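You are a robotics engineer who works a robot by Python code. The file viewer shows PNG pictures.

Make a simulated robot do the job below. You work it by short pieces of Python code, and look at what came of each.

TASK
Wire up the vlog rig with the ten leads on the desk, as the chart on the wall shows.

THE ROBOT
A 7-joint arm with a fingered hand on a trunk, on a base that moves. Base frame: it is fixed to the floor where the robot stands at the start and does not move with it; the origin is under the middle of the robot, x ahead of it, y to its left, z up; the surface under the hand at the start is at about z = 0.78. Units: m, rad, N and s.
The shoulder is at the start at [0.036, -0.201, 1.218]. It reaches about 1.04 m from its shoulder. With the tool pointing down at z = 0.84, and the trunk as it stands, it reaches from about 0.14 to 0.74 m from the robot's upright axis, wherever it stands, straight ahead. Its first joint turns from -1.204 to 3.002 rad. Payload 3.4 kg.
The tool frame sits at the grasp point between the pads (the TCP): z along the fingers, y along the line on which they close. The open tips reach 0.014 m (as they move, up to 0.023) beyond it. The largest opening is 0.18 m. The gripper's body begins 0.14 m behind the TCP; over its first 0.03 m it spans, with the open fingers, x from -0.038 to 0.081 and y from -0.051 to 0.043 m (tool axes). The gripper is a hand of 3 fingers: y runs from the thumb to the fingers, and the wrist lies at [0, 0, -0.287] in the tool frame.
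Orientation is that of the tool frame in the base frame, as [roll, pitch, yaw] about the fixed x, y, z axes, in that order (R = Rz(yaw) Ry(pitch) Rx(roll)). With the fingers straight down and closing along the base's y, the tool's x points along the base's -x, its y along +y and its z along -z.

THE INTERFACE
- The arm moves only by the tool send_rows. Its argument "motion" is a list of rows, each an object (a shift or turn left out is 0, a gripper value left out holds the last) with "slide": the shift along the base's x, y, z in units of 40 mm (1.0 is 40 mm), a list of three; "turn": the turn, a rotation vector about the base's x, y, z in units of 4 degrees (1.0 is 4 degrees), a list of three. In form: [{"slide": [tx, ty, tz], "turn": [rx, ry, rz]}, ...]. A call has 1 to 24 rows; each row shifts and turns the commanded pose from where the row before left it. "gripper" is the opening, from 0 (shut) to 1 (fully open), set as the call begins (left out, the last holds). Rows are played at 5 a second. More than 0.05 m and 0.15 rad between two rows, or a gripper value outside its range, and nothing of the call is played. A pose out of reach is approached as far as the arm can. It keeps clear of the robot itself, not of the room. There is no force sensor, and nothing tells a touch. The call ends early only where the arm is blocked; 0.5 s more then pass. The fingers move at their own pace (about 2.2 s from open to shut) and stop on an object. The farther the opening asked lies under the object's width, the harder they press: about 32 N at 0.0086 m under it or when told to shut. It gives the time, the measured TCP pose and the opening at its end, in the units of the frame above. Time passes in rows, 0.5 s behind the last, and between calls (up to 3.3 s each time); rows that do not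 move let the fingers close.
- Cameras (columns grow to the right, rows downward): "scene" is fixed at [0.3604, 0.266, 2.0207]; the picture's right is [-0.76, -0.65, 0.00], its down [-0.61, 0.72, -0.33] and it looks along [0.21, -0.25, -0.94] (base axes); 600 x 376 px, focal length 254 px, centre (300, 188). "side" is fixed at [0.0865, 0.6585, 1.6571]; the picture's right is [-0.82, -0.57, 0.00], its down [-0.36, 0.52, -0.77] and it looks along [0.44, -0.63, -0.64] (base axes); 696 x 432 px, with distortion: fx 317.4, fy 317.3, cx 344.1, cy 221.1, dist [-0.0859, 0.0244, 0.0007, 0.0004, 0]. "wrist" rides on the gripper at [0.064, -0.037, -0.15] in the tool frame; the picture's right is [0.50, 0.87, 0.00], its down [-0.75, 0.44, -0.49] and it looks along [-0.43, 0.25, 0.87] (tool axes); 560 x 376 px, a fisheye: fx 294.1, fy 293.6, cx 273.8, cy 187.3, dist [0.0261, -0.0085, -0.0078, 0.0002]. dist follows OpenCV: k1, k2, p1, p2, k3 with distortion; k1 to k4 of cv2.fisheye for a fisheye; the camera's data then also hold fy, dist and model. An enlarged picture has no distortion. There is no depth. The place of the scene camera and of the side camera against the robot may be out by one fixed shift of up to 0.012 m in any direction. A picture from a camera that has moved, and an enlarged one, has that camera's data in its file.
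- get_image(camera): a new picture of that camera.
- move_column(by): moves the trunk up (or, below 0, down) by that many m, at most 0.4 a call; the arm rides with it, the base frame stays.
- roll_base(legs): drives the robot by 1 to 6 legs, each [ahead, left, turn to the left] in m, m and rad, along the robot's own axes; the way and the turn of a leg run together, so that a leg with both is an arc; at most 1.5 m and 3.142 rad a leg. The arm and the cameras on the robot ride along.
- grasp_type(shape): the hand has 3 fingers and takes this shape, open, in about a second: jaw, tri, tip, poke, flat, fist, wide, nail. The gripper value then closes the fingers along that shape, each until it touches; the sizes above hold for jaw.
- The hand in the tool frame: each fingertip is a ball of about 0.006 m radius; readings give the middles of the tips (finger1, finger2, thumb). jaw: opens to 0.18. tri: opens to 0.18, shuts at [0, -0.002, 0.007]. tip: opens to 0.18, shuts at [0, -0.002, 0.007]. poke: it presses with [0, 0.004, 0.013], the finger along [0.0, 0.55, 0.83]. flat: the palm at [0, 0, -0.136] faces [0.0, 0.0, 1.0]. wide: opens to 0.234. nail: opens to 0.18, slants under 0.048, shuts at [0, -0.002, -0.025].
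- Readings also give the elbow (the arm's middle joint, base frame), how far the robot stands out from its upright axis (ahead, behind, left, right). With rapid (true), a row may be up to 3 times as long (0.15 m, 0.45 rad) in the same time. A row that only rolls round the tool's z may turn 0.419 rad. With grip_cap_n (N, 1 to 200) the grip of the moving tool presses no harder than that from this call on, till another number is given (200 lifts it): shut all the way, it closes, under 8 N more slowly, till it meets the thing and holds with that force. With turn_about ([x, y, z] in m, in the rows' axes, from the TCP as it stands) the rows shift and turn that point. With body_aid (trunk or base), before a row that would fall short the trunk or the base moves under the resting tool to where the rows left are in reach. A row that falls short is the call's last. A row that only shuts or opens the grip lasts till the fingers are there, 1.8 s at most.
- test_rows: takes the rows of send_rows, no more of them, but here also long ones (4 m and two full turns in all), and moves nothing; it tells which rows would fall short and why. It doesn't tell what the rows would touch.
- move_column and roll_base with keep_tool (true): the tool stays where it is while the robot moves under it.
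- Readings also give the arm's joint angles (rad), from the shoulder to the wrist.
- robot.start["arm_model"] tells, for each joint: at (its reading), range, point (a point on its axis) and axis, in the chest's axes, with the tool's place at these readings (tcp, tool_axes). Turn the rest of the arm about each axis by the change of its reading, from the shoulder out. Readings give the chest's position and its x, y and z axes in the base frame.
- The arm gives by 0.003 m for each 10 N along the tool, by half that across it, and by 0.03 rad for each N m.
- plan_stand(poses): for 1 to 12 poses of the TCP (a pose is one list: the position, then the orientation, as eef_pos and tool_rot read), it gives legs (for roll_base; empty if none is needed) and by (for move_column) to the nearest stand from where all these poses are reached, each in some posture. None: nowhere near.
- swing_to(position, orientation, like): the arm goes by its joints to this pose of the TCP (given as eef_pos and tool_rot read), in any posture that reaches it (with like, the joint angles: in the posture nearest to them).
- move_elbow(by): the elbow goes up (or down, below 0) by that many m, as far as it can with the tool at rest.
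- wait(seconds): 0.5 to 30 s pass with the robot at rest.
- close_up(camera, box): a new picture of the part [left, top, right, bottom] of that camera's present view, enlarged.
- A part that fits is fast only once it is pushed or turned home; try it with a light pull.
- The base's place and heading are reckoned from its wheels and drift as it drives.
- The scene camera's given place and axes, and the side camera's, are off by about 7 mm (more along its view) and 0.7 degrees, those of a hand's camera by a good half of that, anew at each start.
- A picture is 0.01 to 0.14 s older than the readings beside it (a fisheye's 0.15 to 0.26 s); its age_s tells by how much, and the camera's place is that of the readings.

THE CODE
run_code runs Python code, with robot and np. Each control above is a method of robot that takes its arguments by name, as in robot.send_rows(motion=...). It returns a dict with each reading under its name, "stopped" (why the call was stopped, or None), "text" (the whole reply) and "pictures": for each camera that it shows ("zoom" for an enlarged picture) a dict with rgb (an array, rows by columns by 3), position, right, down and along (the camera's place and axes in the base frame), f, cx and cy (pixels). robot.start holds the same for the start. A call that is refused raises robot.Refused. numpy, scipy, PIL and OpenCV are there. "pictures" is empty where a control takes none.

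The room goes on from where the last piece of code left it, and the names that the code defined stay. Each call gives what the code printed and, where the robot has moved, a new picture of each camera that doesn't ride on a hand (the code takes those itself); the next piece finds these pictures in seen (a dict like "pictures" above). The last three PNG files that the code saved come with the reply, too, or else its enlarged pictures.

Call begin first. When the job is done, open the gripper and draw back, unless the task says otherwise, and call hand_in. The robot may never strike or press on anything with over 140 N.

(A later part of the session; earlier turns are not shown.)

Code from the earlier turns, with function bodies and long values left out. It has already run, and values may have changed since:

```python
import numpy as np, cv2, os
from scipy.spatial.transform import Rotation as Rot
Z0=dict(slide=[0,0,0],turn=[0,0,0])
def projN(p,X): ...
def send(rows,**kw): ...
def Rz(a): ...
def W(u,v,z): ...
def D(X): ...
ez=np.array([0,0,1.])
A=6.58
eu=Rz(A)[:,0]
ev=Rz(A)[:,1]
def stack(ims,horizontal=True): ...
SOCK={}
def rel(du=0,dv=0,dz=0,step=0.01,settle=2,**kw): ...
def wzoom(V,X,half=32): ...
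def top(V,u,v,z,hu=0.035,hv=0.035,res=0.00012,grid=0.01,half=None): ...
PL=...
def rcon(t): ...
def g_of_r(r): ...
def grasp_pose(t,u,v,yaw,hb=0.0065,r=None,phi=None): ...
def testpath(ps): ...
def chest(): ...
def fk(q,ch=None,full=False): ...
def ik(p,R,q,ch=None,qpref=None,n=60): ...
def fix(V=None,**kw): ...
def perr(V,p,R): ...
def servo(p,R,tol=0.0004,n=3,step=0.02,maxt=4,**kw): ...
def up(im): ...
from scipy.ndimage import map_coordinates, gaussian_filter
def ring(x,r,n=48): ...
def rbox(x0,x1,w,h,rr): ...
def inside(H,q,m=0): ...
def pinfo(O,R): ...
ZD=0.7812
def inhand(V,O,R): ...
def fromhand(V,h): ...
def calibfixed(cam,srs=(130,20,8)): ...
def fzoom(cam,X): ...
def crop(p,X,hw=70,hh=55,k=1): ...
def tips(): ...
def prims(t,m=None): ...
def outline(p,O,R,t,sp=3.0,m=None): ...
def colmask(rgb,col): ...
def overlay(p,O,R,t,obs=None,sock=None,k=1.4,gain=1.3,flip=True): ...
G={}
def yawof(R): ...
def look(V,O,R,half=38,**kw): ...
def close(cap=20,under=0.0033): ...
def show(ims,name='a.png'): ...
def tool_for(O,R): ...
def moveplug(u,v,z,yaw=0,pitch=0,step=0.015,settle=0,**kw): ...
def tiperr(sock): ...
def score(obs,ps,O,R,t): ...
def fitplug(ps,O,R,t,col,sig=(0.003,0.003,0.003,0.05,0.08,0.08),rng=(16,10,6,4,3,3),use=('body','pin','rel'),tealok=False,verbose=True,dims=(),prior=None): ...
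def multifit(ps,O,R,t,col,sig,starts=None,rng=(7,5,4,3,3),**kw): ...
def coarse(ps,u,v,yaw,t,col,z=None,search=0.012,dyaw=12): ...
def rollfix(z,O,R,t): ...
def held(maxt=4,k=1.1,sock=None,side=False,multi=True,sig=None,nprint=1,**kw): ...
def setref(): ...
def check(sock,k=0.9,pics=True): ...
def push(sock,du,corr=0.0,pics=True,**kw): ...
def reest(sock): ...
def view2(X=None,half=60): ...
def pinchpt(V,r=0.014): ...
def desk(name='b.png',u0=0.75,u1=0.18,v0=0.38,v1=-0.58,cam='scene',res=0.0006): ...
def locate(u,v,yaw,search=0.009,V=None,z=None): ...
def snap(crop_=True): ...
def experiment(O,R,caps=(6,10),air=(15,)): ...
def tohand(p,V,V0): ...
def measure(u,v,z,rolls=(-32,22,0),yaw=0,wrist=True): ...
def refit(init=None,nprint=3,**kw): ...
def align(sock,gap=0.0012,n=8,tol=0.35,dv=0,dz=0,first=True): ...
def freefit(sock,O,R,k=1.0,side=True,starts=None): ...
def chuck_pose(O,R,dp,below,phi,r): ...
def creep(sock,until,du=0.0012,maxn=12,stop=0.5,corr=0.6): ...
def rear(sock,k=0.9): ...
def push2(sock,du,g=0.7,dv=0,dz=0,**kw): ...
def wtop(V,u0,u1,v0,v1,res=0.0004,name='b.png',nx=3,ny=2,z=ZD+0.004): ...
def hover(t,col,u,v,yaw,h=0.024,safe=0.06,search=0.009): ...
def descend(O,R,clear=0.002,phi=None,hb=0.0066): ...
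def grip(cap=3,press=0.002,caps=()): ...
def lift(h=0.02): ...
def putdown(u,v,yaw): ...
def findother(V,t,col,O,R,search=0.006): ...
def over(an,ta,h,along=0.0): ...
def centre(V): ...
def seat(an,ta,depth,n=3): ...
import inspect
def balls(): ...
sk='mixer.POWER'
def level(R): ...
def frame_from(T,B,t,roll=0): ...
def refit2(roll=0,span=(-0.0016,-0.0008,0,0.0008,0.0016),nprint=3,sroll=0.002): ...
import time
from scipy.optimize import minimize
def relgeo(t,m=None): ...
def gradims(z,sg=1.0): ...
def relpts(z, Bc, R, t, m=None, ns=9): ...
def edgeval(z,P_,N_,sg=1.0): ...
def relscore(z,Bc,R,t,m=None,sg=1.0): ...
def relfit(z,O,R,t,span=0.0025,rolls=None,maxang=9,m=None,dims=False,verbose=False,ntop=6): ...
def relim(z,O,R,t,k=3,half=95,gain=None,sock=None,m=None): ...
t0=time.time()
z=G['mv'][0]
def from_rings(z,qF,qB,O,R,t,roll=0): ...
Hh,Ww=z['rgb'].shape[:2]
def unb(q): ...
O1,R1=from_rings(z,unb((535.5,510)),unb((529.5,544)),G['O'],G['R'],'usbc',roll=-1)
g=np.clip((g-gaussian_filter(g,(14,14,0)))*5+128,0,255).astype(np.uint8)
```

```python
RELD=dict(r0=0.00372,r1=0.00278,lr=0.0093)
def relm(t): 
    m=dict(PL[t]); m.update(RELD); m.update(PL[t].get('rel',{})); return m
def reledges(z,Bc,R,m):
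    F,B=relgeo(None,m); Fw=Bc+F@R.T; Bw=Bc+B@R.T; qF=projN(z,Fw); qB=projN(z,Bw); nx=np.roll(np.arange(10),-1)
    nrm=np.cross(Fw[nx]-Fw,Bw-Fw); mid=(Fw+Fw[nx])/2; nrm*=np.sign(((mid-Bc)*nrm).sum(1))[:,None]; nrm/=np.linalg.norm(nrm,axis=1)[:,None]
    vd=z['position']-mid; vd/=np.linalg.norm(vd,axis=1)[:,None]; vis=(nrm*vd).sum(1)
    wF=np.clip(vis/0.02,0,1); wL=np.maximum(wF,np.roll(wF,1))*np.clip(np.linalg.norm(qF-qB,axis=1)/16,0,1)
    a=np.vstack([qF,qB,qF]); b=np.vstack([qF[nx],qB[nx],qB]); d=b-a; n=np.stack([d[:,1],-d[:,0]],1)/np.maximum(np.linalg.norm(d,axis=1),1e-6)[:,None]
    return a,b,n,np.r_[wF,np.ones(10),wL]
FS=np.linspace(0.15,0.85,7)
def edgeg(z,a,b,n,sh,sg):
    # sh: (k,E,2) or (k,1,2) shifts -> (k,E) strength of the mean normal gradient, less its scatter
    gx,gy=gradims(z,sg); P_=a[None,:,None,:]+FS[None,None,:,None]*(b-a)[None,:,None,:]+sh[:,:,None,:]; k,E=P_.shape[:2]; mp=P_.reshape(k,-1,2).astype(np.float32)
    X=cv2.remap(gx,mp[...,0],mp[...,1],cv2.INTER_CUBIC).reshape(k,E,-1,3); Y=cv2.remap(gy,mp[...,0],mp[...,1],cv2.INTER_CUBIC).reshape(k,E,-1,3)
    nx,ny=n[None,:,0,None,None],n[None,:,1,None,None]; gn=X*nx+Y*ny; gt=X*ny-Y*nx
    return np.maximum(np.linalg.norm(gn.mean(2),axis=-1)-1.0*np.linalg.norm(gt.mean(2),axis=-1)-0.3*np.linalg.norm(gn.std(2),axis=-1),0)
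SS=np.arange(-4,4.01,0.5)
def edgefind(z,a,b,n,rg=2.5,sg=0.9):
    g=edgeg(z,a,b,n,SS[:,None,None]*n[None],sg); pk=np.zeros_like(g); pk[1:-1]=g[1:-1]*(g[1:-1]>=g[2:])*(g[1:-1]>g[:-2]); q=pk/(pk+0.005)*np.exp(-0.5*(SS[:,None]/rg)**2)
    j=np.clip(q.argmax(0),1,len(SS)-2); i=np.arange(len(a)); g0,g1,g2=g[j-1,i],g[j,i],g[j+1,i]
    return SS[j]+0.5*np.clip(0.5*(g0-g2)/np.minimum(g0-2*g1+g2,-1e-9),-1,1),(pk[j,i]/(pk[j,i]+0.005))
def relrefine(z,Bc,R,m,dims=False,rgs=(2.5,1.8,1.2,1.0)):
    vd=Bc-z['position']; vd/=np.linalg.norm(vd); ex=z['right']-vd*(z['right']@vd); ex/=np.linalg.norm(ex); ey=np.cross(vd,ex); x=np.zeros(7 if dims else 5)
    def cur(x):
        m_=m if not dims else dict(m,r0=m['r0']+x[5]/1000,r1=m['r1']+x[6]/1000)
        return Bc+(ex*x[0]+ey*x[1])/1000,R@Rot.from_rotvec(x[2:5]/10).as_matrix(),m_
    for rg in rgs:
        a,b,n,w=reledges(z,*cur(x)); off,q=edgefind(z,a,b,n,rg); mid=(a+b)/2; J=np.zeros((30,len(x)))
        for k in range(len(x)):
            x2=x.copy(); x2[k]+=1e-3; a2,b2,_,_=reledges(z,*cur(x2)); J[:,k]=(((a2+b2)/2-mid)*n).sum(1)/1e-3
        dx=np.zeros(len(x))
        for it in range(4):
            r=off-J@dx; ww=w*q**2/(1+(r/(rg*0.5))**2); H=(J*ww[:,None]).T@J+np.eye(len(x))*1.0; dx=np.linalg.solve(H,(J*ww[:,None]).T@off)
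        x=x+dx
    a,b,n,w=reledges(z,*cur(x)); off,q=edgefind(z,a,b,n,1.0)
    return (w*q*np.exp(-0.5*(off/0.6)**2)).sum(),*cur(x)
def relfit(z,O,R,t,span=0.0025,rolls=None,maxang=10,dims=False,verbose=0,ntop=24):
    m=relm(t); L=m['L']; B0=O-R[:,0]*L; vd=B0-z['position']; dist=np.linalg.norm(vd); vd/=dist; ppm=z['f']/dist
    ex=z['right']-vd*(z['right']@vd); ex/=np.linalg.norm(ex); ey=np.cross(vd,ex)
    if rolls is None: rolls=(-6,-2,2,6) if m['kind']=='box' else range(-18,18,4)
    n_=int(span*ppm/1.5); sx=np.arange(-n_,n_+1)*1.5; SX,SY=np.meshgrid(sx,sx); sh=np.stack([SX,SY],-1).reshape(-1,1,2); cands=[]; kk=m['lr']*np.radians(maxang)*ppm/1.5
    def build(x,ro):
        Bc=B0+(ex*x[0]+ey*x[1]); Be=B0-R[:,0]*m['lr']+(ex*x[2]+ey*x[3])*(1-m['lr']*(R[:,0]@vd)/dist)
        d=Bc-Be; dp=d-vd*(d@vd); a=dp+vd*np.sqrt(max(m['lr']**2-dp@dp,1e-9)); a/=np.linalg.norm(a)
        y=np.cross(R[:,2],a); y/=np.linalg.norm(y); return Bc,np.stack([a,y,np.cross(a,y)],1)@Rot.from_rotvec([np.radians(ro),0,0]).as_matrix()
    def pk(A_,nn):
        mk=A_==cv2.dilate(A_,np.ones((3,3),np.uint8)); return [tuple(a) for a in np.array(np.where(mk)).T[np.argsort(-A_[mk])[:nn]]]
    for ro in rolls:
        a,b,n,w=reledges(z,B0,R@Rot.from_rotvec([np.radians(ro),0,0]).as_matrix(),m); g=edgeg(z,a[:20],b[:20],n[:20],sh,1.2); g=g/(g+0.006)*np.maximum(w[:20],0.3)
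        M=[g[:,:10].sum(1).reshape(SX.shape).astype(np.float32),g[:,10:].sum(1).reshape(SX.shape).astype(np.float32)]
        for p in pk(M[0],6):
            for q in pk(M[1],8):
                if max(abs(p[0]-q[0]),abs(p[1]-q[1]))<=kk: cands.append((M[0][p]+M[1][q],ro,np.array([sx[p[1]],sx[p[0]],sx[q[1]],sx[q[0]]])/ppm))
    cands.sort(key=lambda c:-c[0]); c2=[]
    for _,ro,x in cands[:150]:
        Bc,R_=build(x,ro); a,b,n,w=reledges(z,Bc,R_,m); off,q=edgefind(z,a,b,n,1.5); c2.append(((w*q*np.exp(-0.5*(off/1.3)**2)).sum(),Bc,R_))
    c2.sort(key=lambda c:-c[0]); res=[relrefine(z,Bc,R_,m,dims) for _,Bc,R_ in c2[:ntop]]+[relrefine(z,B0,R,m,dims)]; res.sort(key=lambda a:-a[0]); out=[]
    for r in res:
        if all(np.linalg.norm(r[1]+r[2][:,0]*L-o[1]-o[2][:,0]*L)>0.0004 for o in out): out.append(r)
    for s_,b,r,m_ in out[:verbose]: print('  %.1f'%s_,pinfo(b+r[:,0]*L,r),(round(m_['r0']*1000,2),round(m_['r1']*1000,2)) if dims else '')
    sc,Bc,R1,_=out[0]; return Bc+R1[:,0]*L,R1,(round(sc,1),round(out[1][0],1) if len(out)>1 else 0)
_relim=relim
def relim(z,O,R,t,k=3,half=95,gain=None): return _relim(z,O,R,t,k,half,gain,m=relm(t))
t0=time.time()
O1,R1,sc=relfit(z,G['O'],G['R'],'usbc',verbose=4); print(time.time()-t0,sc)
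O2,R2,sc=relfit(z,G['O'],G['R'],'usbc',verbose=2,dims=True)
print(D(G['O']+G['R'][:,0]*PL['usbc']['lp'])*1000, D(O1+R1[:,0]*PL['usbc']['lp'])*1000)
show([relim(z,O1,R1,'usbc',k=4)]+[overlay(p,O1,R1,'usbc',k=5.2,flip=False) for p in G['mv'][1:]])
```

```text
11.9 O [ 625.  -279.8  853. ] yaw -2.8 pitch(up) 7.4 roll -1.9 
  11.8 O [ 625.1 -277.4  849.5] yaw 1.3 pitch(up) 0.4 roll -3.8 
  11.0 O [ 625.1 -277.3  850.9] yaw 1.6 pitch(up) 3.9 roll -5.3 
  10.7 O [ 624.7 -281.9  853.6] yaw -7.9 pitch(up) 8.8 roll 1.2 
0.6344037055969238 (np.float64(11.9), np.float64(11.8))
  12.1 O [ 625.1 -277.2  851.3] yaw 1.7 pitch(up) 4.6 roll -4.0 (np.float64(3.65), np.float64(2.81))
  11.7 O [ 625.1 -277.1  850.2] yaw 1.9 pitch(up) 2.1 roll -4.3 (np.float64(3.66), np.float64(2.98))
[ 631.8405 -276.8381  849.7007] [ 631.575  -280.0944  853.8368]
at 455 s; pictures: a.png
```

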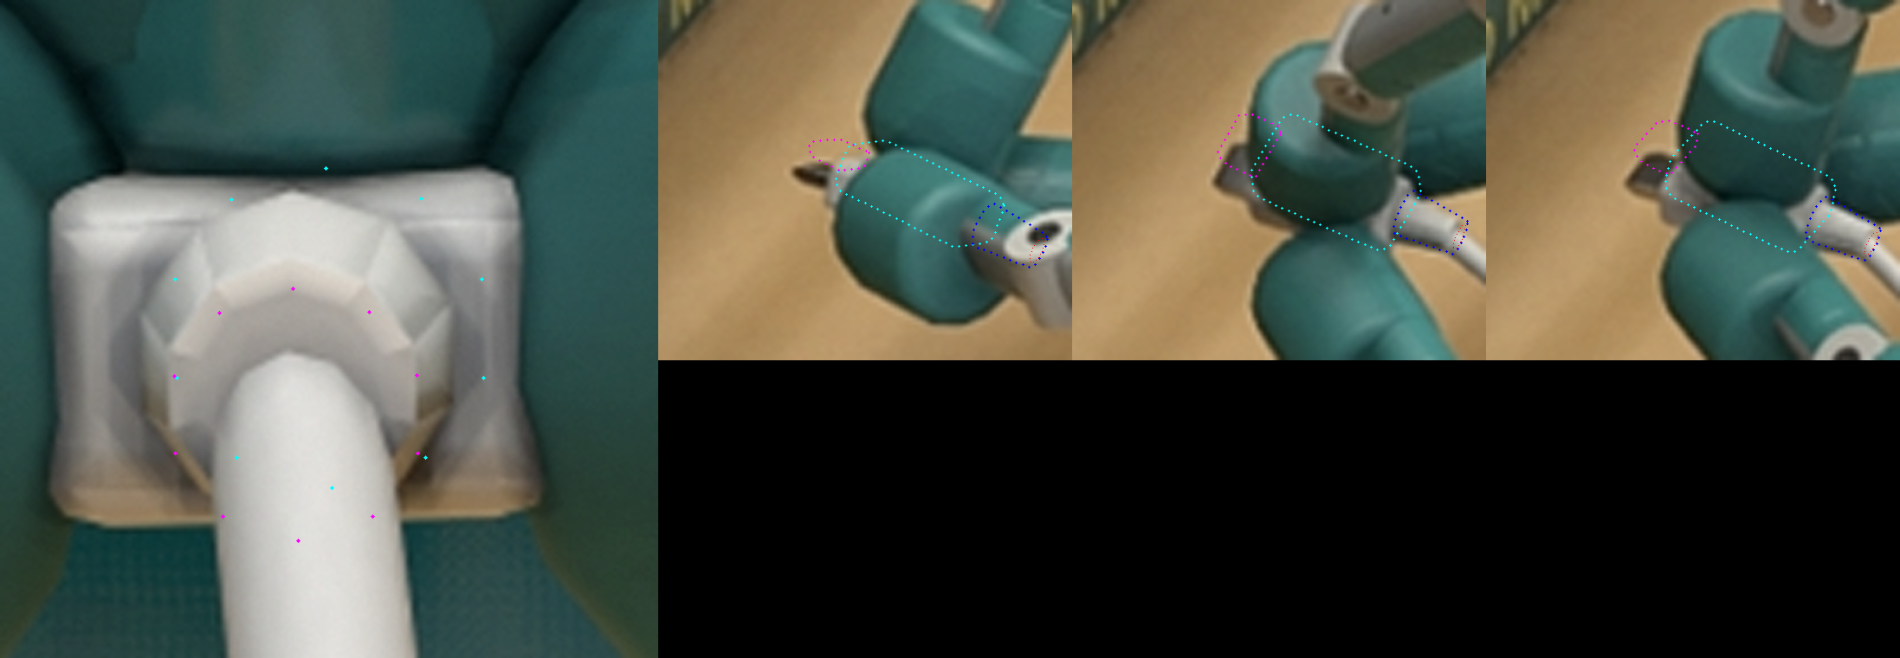

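```python
O1,R1=from_rings(z,unb((535.5,510)),unb((529.5,546)),G['O'],G['R'],'usbc',roll=1.3)
m=relm('usbc'); Bc=O1-R1[:,0]*m['L']
a,b,n,w=reledges(z,Bc,R1,m); off,q=edgefind(z,a,b,n,2.5)
np.set_printoptions(linewidth=200,suppress=True)
print(w.round(1).reshape(3,10)); print(off.round(1).reshape(3,10)); print(q.round(2).reshape(3,10))
g=edgeg(z,a,b,n,SS[:,None,None]*n[None],0.9); print((g.T*1000).round(0).astype(int))
r=relrefine(z,Bc,R1,m,True); print(r[0],pinfo(r[1]+r[2][:,0]*m['L'],r[2]),r[3]['r0'],r[3]['r1'])
show(relim(z,r[1]+r[2][:,0]*m['L'],r[2],'usbc',k=5))
```

```text
[[1.  1.  1.  1.  0.4 0.2 1.  1.  1.  1. ]
 [1.  1.  1.  1.  1.  1.  1.  1.  1.  1. ]
 [1.  1.  1.  0.7 0.4 0.  0.3 0.6 0.9 1. ]]
[[ 1.4  0.5 -1.6 -0.5 -3.5 -3.5 -0.  -0.2  0.7  2.1]
 [ 2.7  1.3  0.8 -3.5 -3.5 -3.5 -0.4  0.7  2.2 -0.5]
 [-3.5  3.2  0.1 -0.2 -3.5 -3.5  3.1 -3.   0.7  0.9]]
[[0.95 0.95 0.94 0.98 0.   0.   0.97 0.93 0.92 0.97]
 [0.61 0.91 0.96 0.   0.   0.   0.91 0.94 0.47 0.83]
 [0.   0.77 0.9  0.95 0.   0.   0.77 0.15 0.62 0.66]]
[[  3   5   8  10  12  16  26  40  59  81  97 103  93  70  42  18   3]
 [  2   7  12  19  28  41  60  81  99 105  98  72  36   0   0  17  24]
 [ 27  38  51  64  78  83  75  49   5   0  14  32  36  31  26  22  21]
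 [  0  21  44  72 103 146 193 209 198 162  89   8   0  31  76  81  78]
 [  0   0   0   0   0   0   0   0   0   0   0   0   0   0   0   0   0]
 [  0   0   0   0   0   0   0   0   0   0   0   0   0   0   0   0   0]
 [ 19  16  16  25  44  69 107 142 156 137  90  29   8  25  29  22  13]
 [  0   2   8  18  29  42  54  62  64  57  41  21   0   0   0  13  20]
 [  0   0   3   8  13  19  27  36  48  56  56  43  20   0   0   0   9]
 [  0   0   1   3   6   8  12  22  36  68 103 134 149 145 124  92  65]
 [ 31  28  23  20  18  17  17  16  13   6   0   0   4   8   7   5   2]
 [  6   4   4   1   0   0   0   0  12  35  51  53  41  23   6   0   0]
 [  0   0   0   0   0   0   9  56  98 128 128 103  63  29   3   0   0]
 [  0   0   0   0   0   0   0   0   0   0   0   0   0   6  27  62 107]
 [  0   0   0   0   0   0   0   0   0   0   0   0   0   0   0   0   0]
 [  0   0   0   0   0   0   0   0   0   0   0   0   0   0   0   0   0]
 [ 64  63  56  41  23  21  39  49  43  26  44 100 159 203 215 187 125]
 [  0   0   0   0   0   3  21  44  67  83  82  69  46  26   8   3   6]
 [ 12  10   8   6   5   2   0   0   0   0   0   3   4   4   2   0   0]
 [ 34  30  27  25  24  23  24  24  24  20  14   4   0   0   0   2   0]
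 [  0   0   0   0   0   0   0   0   0   0   0   0   0   0   0   0   0]
 [ 30  37  34  21   5   0   3   7   9  12  13  14  15  16  17  17  15]
 [ 21  45  50  28   0   4  31  45  48  47  47  50  52  52  48  42  35]
 [  0   0   0   0   0  15  62  86  88  72  48  24   3   0   0   0   0]
 [  0   0   0   0   0   0   0   0   0   0   0   0   0   0   0   0   0]
 [  0   0   0   0   0   0   0   0   0   0   0   1   1   2   3   5   6]
 [ 20   2   0   0   0   0   0   0   0   0   0   0   0   1  17  11   0]
 [  0   0   1   0   0   0   0   0   0   0   5   9  12  16  21  27  30]
 [ 35   0   0   1  11   1   0   0   0   8   8   7   7   9  12  15  20]
 [  0  16  25  22   9   0   0   5   9   9  10   9   9   9   9  10  11]]
10.197873660888261 O [ 625.1 -277.5  849.1] yaw 1.1 pitch(up) -0.4 roll 3.1 0.0037359430913999386 0.0028472934865356844
at 455 s; pictures: a.png
```

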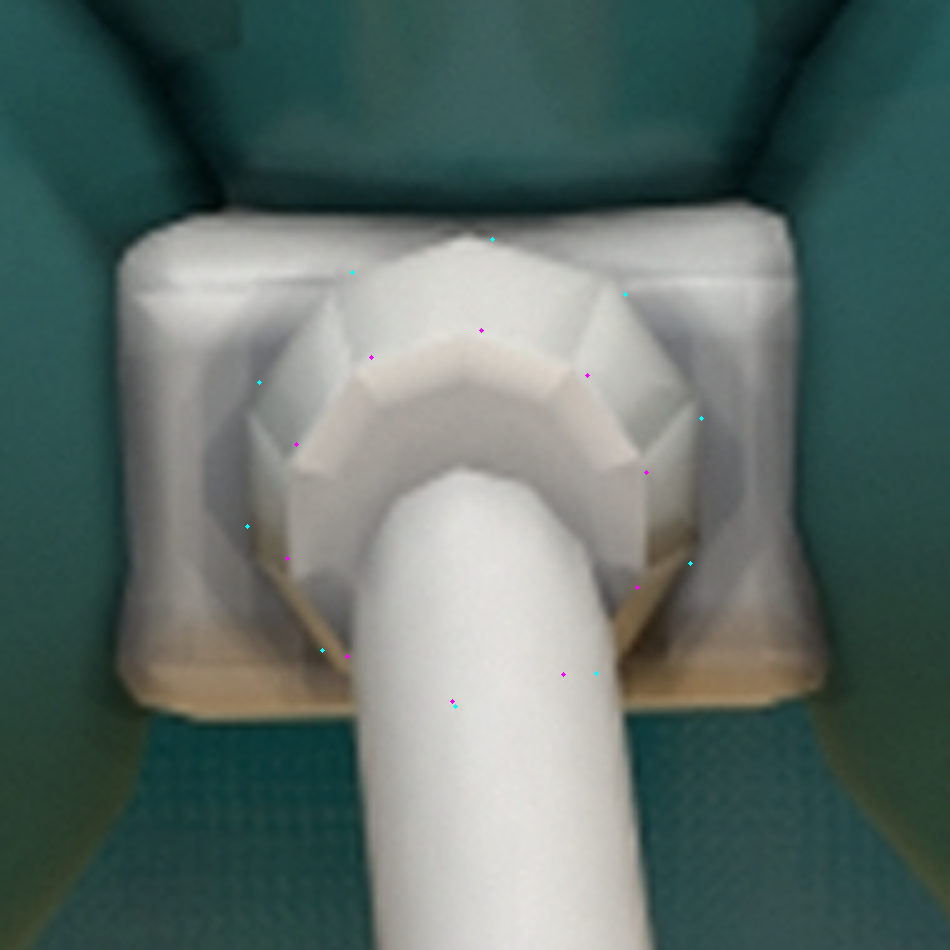

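```python
src=inspect.getsource(relfit)
src=src.replace("verbose=0,ntop=24):","verbose=0,ntop=24,sT=0.0012,Tp=None):")
src=src.replace("res.sort(key=lambda a:-a[0]); out=[]","Tp=O+R[:,0]*m['lp'] if Tp is None else Tp; pen=lambda b,r:min(6,0.5*(np.linalg.norm(np.cross(b+r[:,0]*(L+m['lp'])-Tp,vd))/sT)**2); res=[(r[0]-pen(r[1],r[2]),)+r[1:] for r in res]; res.sort(key=lambda a:-a[0]); out=[]")
exec(src)
def merge(wt=0.5):
    t=G['t']; m=PL[t]; V0=G['V']; O,R=fromhand(V0,G['H']); z=G['mv'][0]
    O1,R1,sc=relfit(z,O,R,t,verbose=3); T0=O+R[:,0]*m['lp']; T1=O1+R1[:,0]*m['lp']; print(' tip wrist-side',(D(T1-T0)*1000).round(2))
    ro=np.degrees(np.arcsin(R1[2,1])) if m['kind']=='box' else 0
    O2,R2=frame_from(T0+(T1-T0)*wt,O1-R1[:,0]*m['L'],t,ro); G['H']=inhand(V0,O2,R2); G['O'],G['R']=O2,R2; G['Hr']=inhand(V0,O1,R1); setref(); print(pinfo(O2,R2)); balls()
    return stack([relim(z,O1,R1,t,k=2.2)]+[overlay(p,O2,R2,t,k=5.2,flip=False) for p in G['mv'][1:]])
im=merge()
align(sk,gap=0.0015)
im2=check(sk)
def track(verbose=2,sT=0.0012):
    t=G['t']; V=G['V']; O,R=fromhand(V,G['Hr']); O1,R1,sc=relfit(G['z'],O,R,t,sT=sT,rolls=(-3,0,3),ntop=12); G['Hr']=inhand(V,O1,R1)
    T=(D(O1+R1[:,0]*PL[t]['lp'])-SOCK[sk])*1000; B=(D(O1-R1[:,0]*PL[t]['L'])-SOCK[sk])*1000
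    print('   relief: tip',T[1:].round(2),'rear',B[1:].round(2),pinfo(O1,R1).split(']')[1],sc); return relim(G['z'],O1,R1,t,k=2.6)
show(im,'a.png'); show([im2,track()],'b.png')
```

```text
11.7 O [ 625.1 -277.4  849.5] yaw 1.3 pitch(up) 0.4 roll -3.8 
  10.0 O [ 625.1 -277.3  850.9] yaw 1.6 pitch(up) 3.9 roll -5.3 
  5.9 O [ 625.  -279.8  853. ] yaw -2.8 pitch(up) 7.4 roll -1.9 
 tip wrist-side [-0.05 -0.38 -0.2 ]
O [ 625.2 -277.2  849.5] yaw 1.7 pitch(up) 0.6 roll -3.8
balls in plug frame [[-17.1, 10.5, 3.6], [-16.9, -1.2, 8.1], [-16.8, -8.7, 3.2]]
457.0 tip [-12.35   0.19   0.21] gap 19.0 ypr 0.2 0.1 -0.1 rear shift left 0.04 up 0.02 (0.99) [11.4  2.7 11.3] n 69
458.3 tip [-3.62 -0.2  -0.95] gap 10.3 ypr -0.3 -0.2 0.4 rear shift left 0.09 up 0.10 (0.98) [11.4  2.8 11.3] n 64
459.0 tip [-2.09  0.31 -0.57] gap 8.7 ypr -0.3 -0.2 0.4 rear shift left 0.09 up 0.08 (0.98) [11.4  2.8 11.3] n 63
459.7 tip [-1.65  0.49 -0.12] gap 8.3 ypr -0.3 -0.2 0.4 rear shift left 0.08 up -0.06 (0.97) [11.4  2.8 11.3] n 61
460.4 tip [-1.56  0.39  0.29] gap 8.2 ypr -0.3 -0.2 0.4 rear shift left 0.06 up -0.02 (0.97) [11.4  2.8 11.3] n 62
461.1 tip [-1.56  0.34  0.28] gap 8.2 ypr -0.3 -0.2 0.4 rear shift left 0.05 up -0.02 (0.97) [11.4  2.8 11.3] n 62
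461.1 tip [-1.56  0.34  0.28] gap 8.2 ypr -0.3 -0.2 0.4 rear shift left 0.05 up -0.02 (0.97) [11.4  2.8 11.3] n 62
   relief: tip [ 0.21 -0.2 ] rear [0.55 0.22]  yaw -0.6 pitch(up) -0.8 roll 1.6 (np.float64(13.4), np.float64(10.2))
at 461 s; pictures: scene, side, a.png, b.png
```

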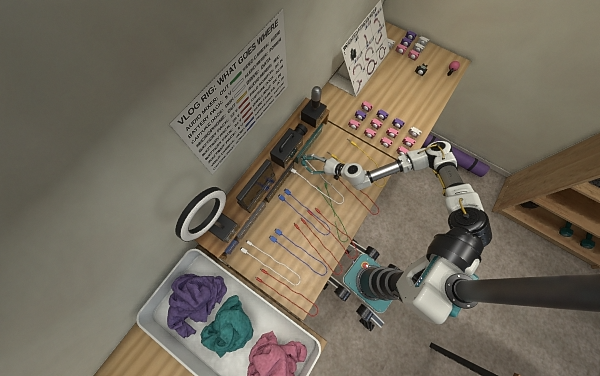

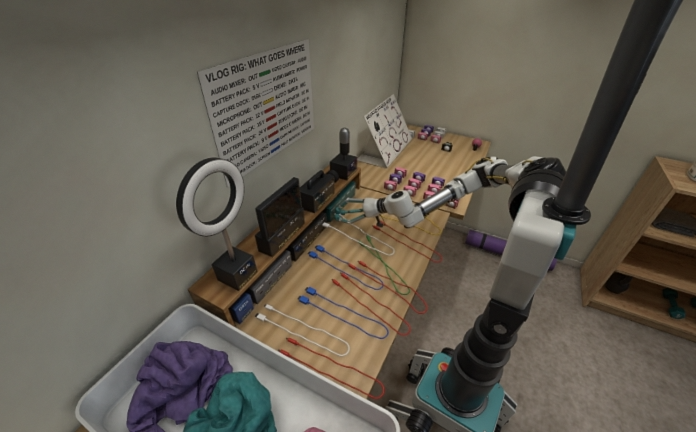

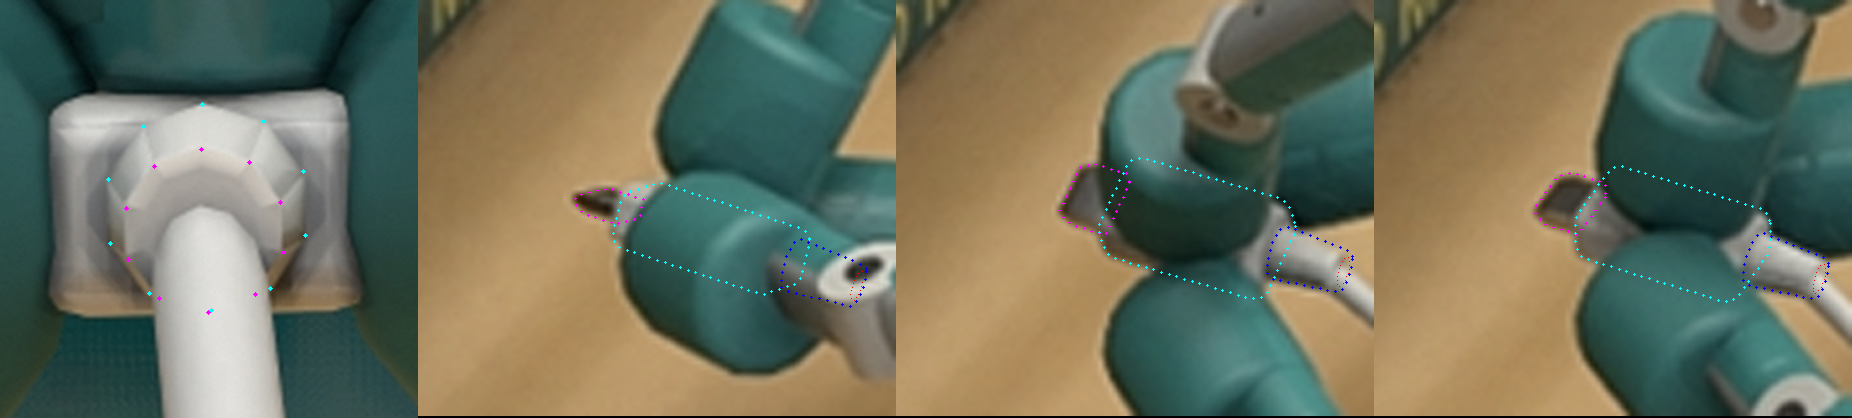

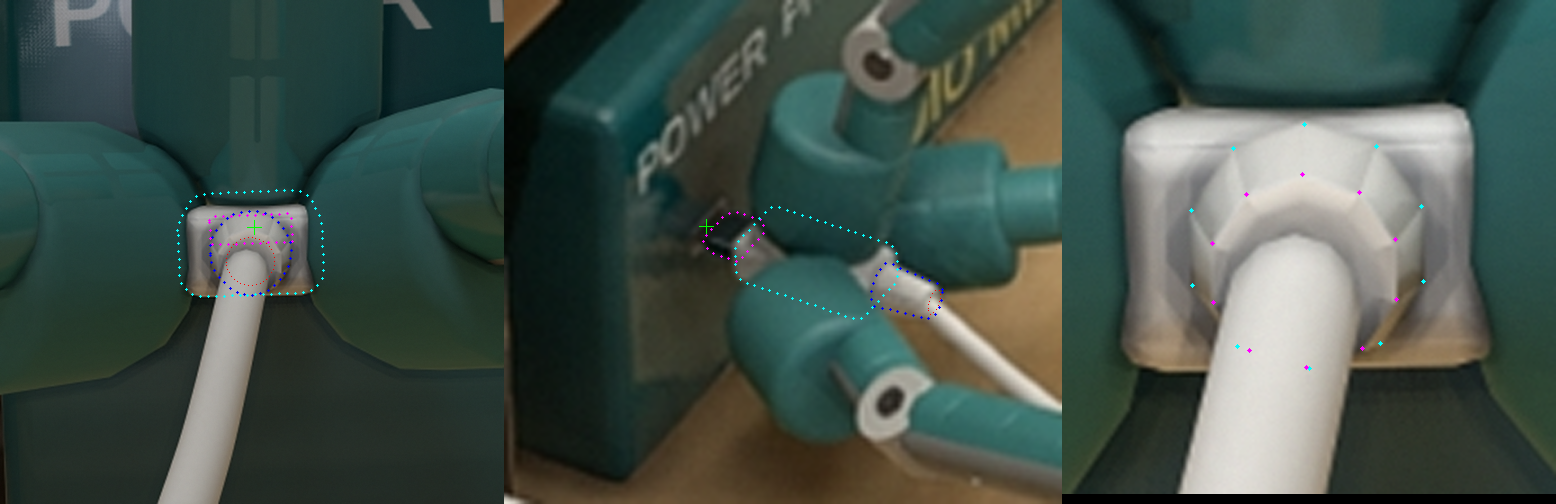

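```python
ims=[]
for i in range(3):
    im=push(sk,0.0012,corr=0.5); ims.append(track())
    if np.hypot(*G['sh'][:2])>0.5: break
show(im,'a.png'); show(ims,'b.png')
```

```text
462.0 tip [-1.25 -0.02 -0.09] gap 7.9 ypr -0.3 -0.2 0.4 rear shift left -0.00 up -0.10 (0.96) [11.4  2.8 11.3] n 61
   relief: tip [-0.31 -0.33] rear [ 0.13 -0.27]  yaw -0.8 pitch(up) -0.1 roll 2.3 (np.float64(12.2), np.float64(6.1))
462.9 tip [-0.78 -0.57  0.25] gap 7.4 ypr -0.3 -0.2 0.4 rear shift left 0.20 up 0.03 (0.97) [11.4  1.6 11.3] n 61
   relief: tip [-1.79  1.86] rear [-0.24  0.29]  yaw -2.9 pitch(up) 2.9 roll -3.4 (np.float64(9.7), np.float64(8.5))
464.2 tip [ 0.33 -0.5   0.5 ] gap 6.3 ypr -0.3 -0.2 0.4 rear shift left 0.41 up -0.17 (0.97) [12.3  2.8 10.7] n 61
   relief: tip [-0.36  2.47] rear [0.02 0.42]  yaw -0.7 pitch(up) 3.9 roll -5.7 (np.float64(10.6), np.float64(10.0))
at 464 s; pictures: scene, side, a.png, b.png
```

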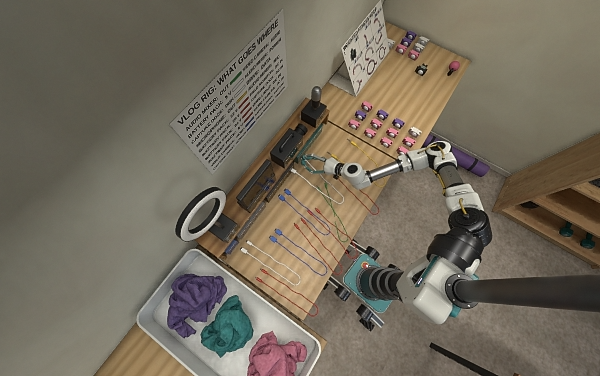

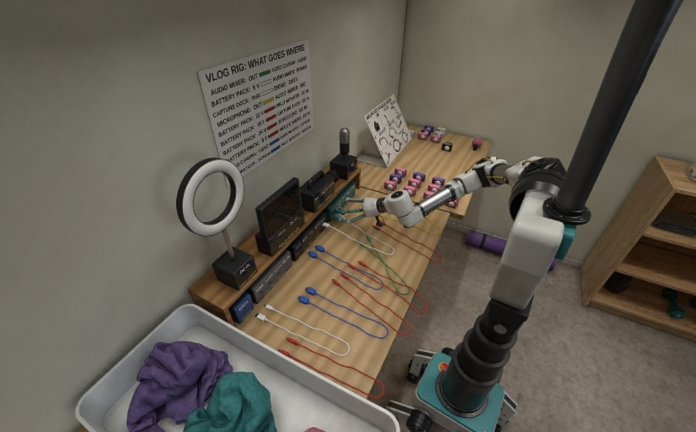

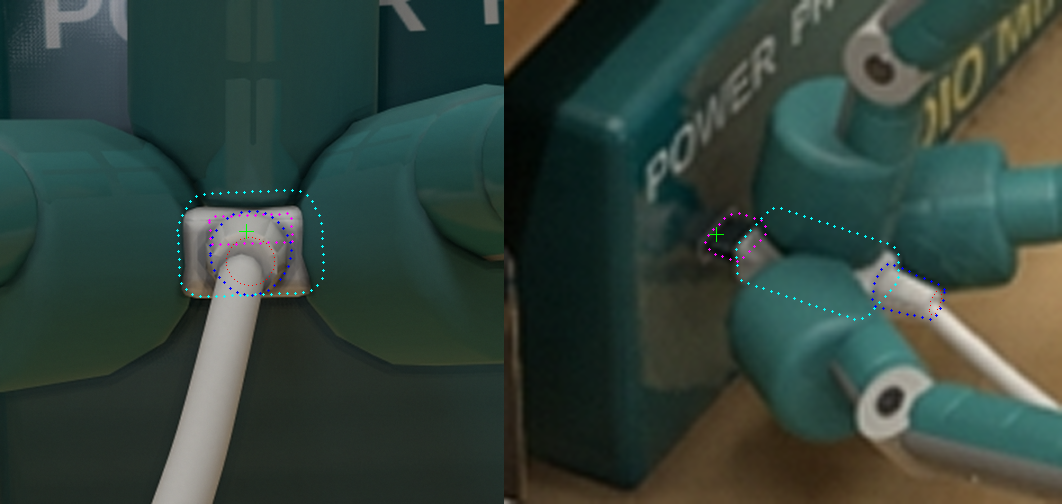

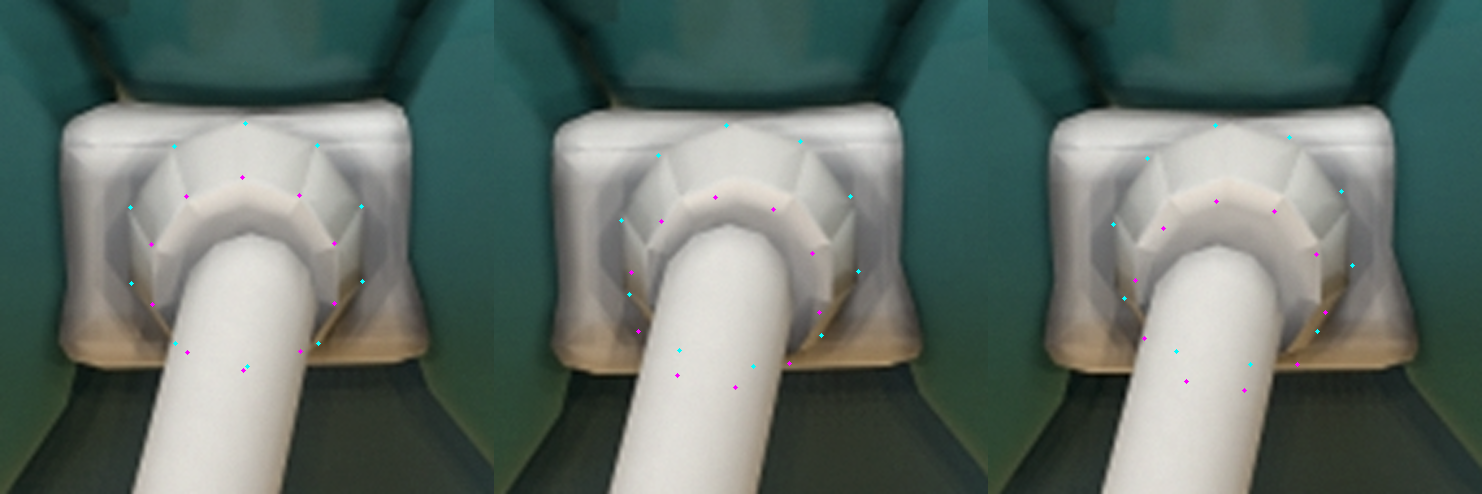

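```python
G['roff']=np.zeros(3); check(sk); ims=[rear(sk)]
for i in range(2): ims.append(push2(sk,0.0016))
show(np.vstack(ims))
```

```text
464.2 tip [ 0.33 -0.5   0.5 ] gap 6.3 ypr -0.3 -0.2 0.4 rear shift left 0.41 up -0.17 (0.97) [12.3  2.8 10.7] n 61
   GAP 6.6 rear off axis v 0.06 z 0.35  (moved in hand [-0.25  0.4  -0.24]) sc 33
465.7 tip [ 3.84 -0.96 -0.5 ] gap 2.8 ypr -0.3 -0.1 0.4 rear shift left -14.93 up -14.93 (0.87) [8.8 1.4 9.5] n 61
   GAP 3.3 rear off axis v -0.34 z -1.80  (moved in hand [-0.52  0.45 -1.38]) sc 7
467.4 tip [ 5.05 -0.85  0.59] gap 1.6 ypr -0.3 -0.1 0.4 rear shift left -9.11 up -11.65 (0.87) [ 7.2 16.9  2.8] n 59
   GAP 4.8 rear off axis v -0.03 z -4.37  (moved in hand [-3.24  0.65 -5.04]) sc 26
at 469 s; pictures: scene, side, a.png
```

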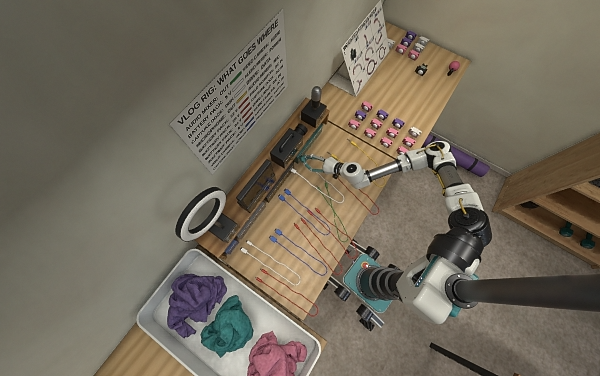

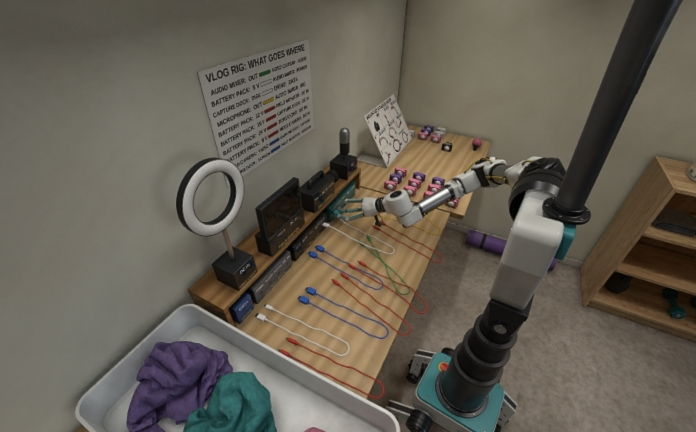

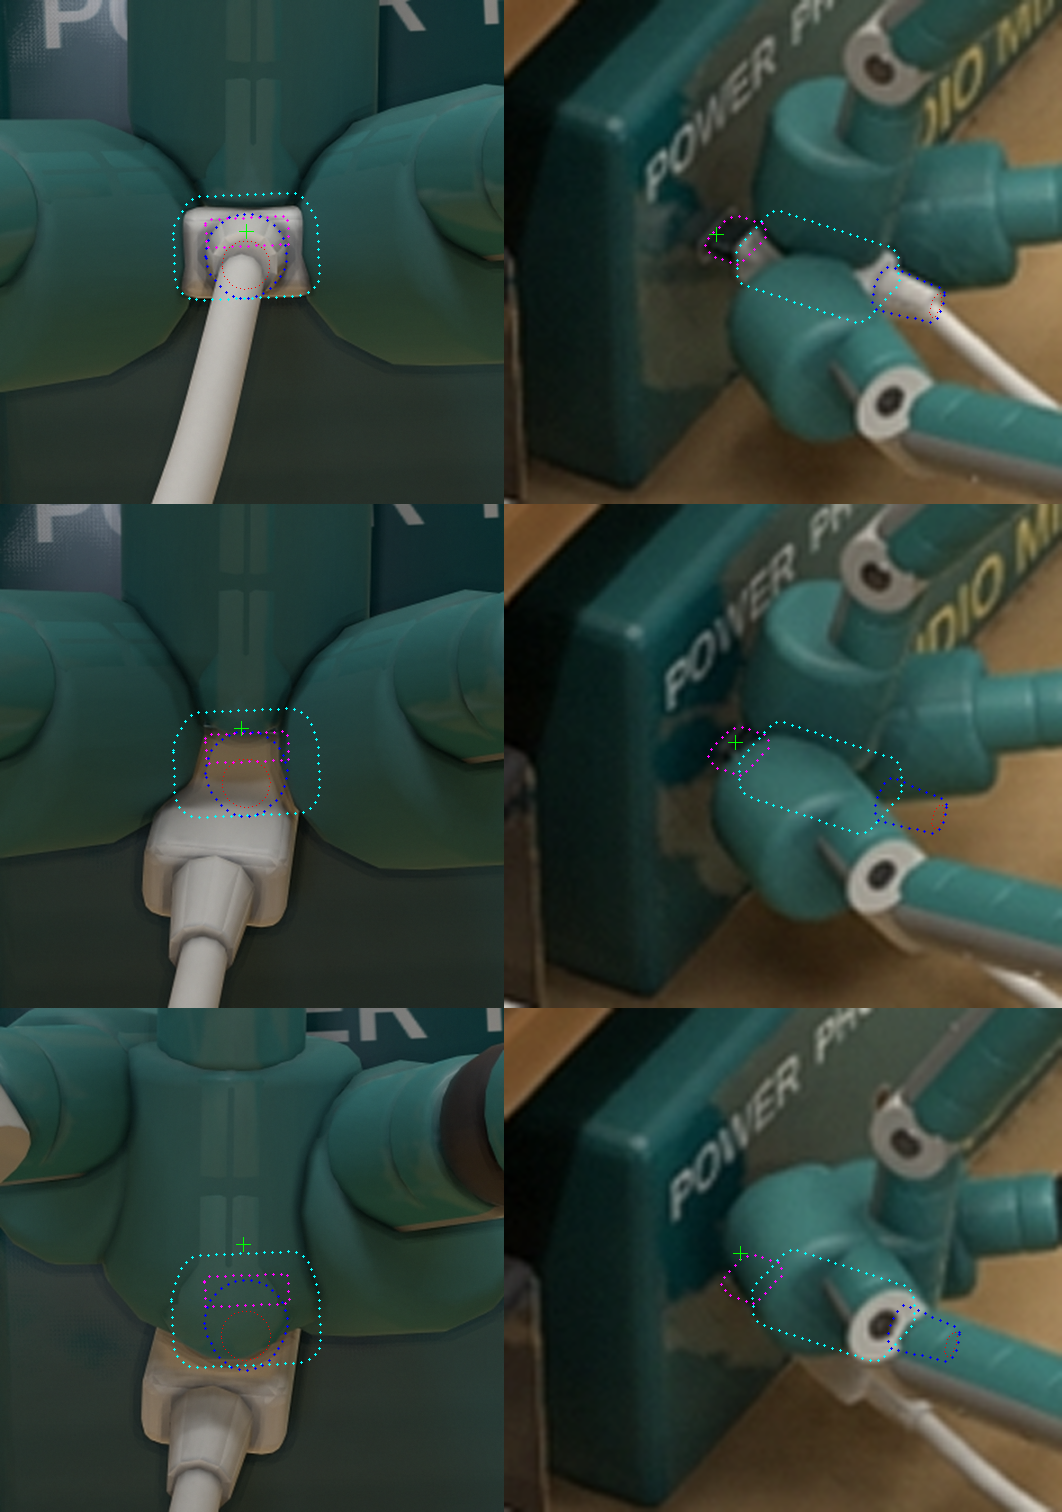

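```python
send([Z0],grip_cap_n=3); rel(du=-0.004,dz=0.010,step=0.004); send([Z0],gripper=g_of_r(0.021)); rel(du=-0.008,dz=0.008)
T=W(*SOCK[sk])+eu*0.001; R=Rz(A+5)@Rot.from_euler('y',-20,degrees=True).as_matrix(); O=T-R[:,0]*PL['usbc']['lp']
im=freefit(sk,O,R,starts=[(0,0),(5,0),(-5,0),(0,-10),(5,-10),(-5,-10),(10,-10),(0,-5),(5,-5),(10,-5)]); show(im)
```

```text
sc 246 O [ 698.4 -275.8  814. ] yaw -8.2 pitch(up) 26.3 roll 7.6 tip [ 0.2  -0.49  0.37] gap 5.7
at 476 s; pictures: scene, side, a.png
```

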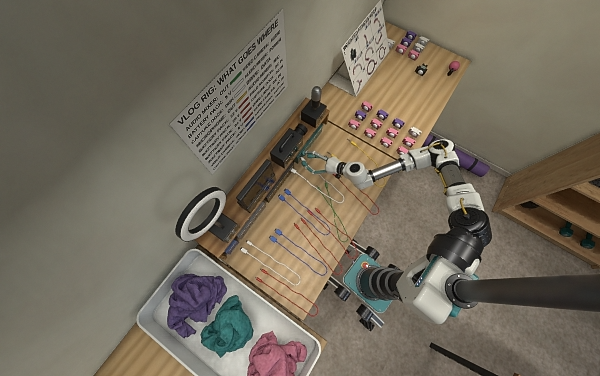

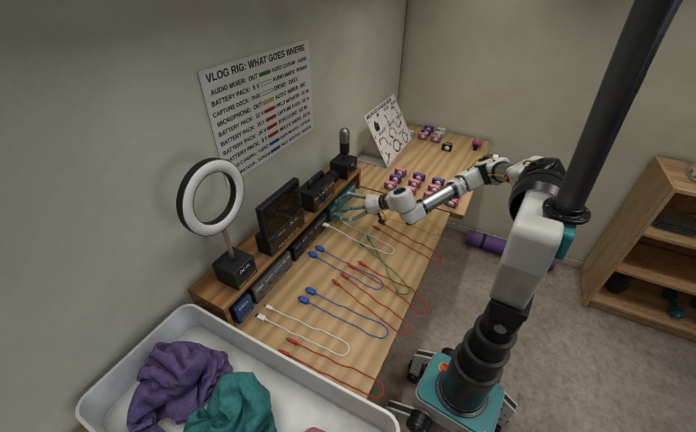

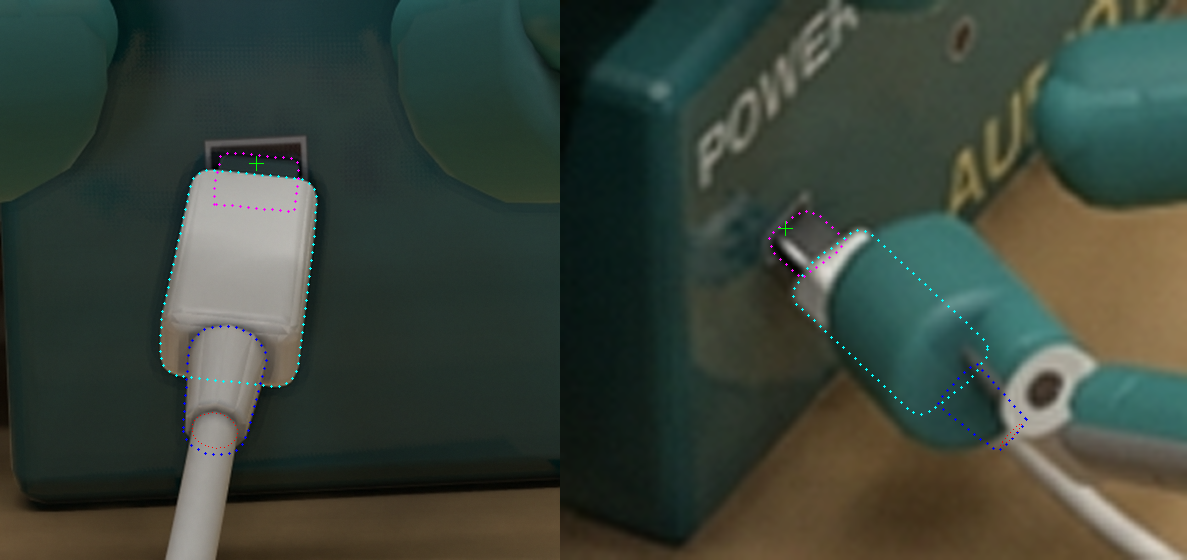

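```python
Oh,Rh=G['O'].copy(),G['R'].copy(); V=G['V']; print(D(V['pos'])*1000, D(V['tp'])*1000)
zs=fzoom('side',V['pos']); im=cv2.resize(zs['rgb'],None,fx=1.3,fy=1.3)
for d in [(0,0,0),(0,0,-0.016),(0,0,ZD-V['pos'][2])]:
    q=projN(zs,V['pos']+np.array(d))[0]*1.3; cv2.circle(im,(int(q[0]),int(q[1])),3,(0,255,0),-1)
show(im); desk('b.png',0.75,0.25,-0.05,-0.56,cam='side',res=0.0005)
for phi in (58,62,65):
    pg,Rg=chuck_pose(Oh,Rh,0.018,0.002,phi,0.017); print(phi,D(pg+Rg@np.array([0.064,-0.037,-0.15]))*1000-[0,0,ZD*1000])
```

```text
[ 500.5809 -276.9526  849.3737] [ 671.6533 -276.4309  846.0313]
58 [ 517.2905 -249.3231   50.7366]
62 [ 515.7818 -249.1051   38.963 ]
65 [ 515.1858 -249.019    30.0787]
at 476 s; pictures: a.png, b.png
```

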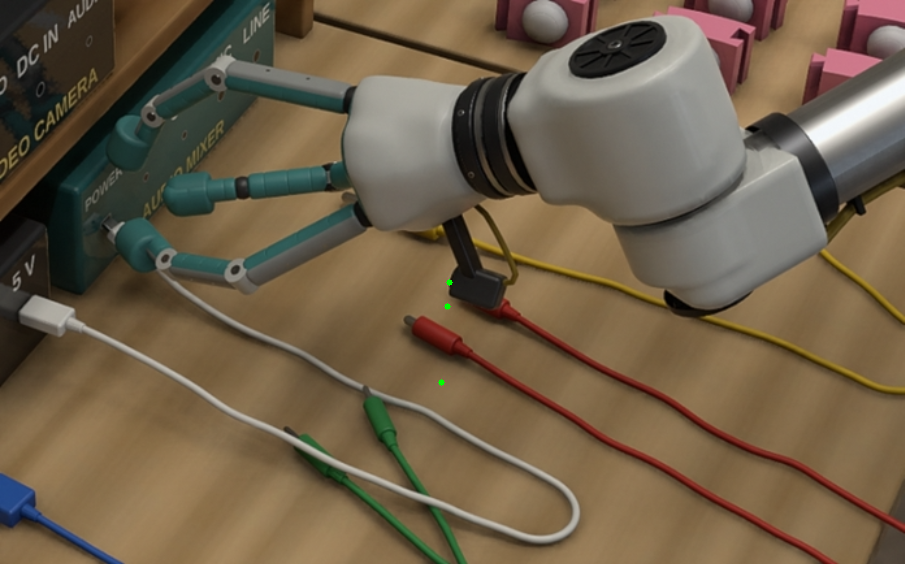

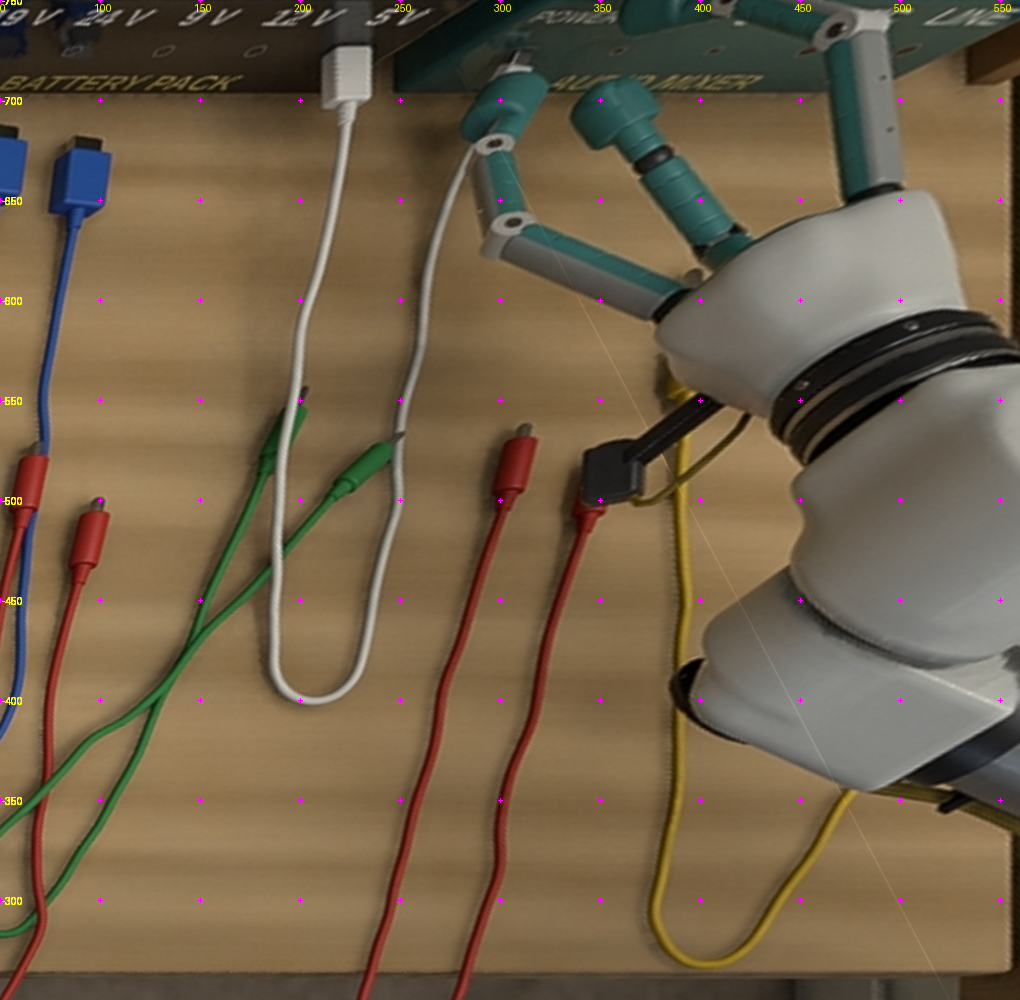

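```python
def approach_air(O,R,dp,below,phi,r):
    pg,Rg=chuck_pose(O,R,dp,below,phi,r); G['pg'],G['Rg']=pg,Rg
    send([Z0],gripper=g_of_r(r+0.002),grip_cap_n=3)
    back=-Rz(A+yawof(R))[:,0]
    servo(pg+ez*0.014+back*0.006,Rg,n=1,step=0.01)
    servo(pg+ez*0.006+back*0.003,Rg,n=2,step=0.004,tol=0.0007)
    V=servo(pg,Rg,n=3,step=0.003,tol=0.0006)
    return V
V=approach_air(Oh,Rh,0.020,0.004,64,0.0175)
im=freefit(sk,Oh,Rh,starts=[(0,0),(3,0),(-3,0),(0,3),(0,-3)]); G['H']=inhand(G['V'],G['O'],G['R']); balls(); show(im)
```

```text
servo [-1.33  0.71  2.27] [-0.05 -0.04  0.38] 63
 servo [ 0.48  0.25 -0.48] [-0.03 -0.04 -0.25] 65
 servo [ 0.58 -0.48 -0.34] [-0.04 -0.01 -0.26] 70
sc 339 O [ 698.2 -275.6  813.9] yaw -8.0 pitch(up) 26.1 roll 8.0 tip [-0.01 -0.34  0.32] gap 5.9
balls in plug frame [[-20.2, 15.6, -8.2], [3.3, 1.8, 12.1], [-20.6, -18.1, -2.2]]
at 481 s; pictures: scene, side, a.png
```

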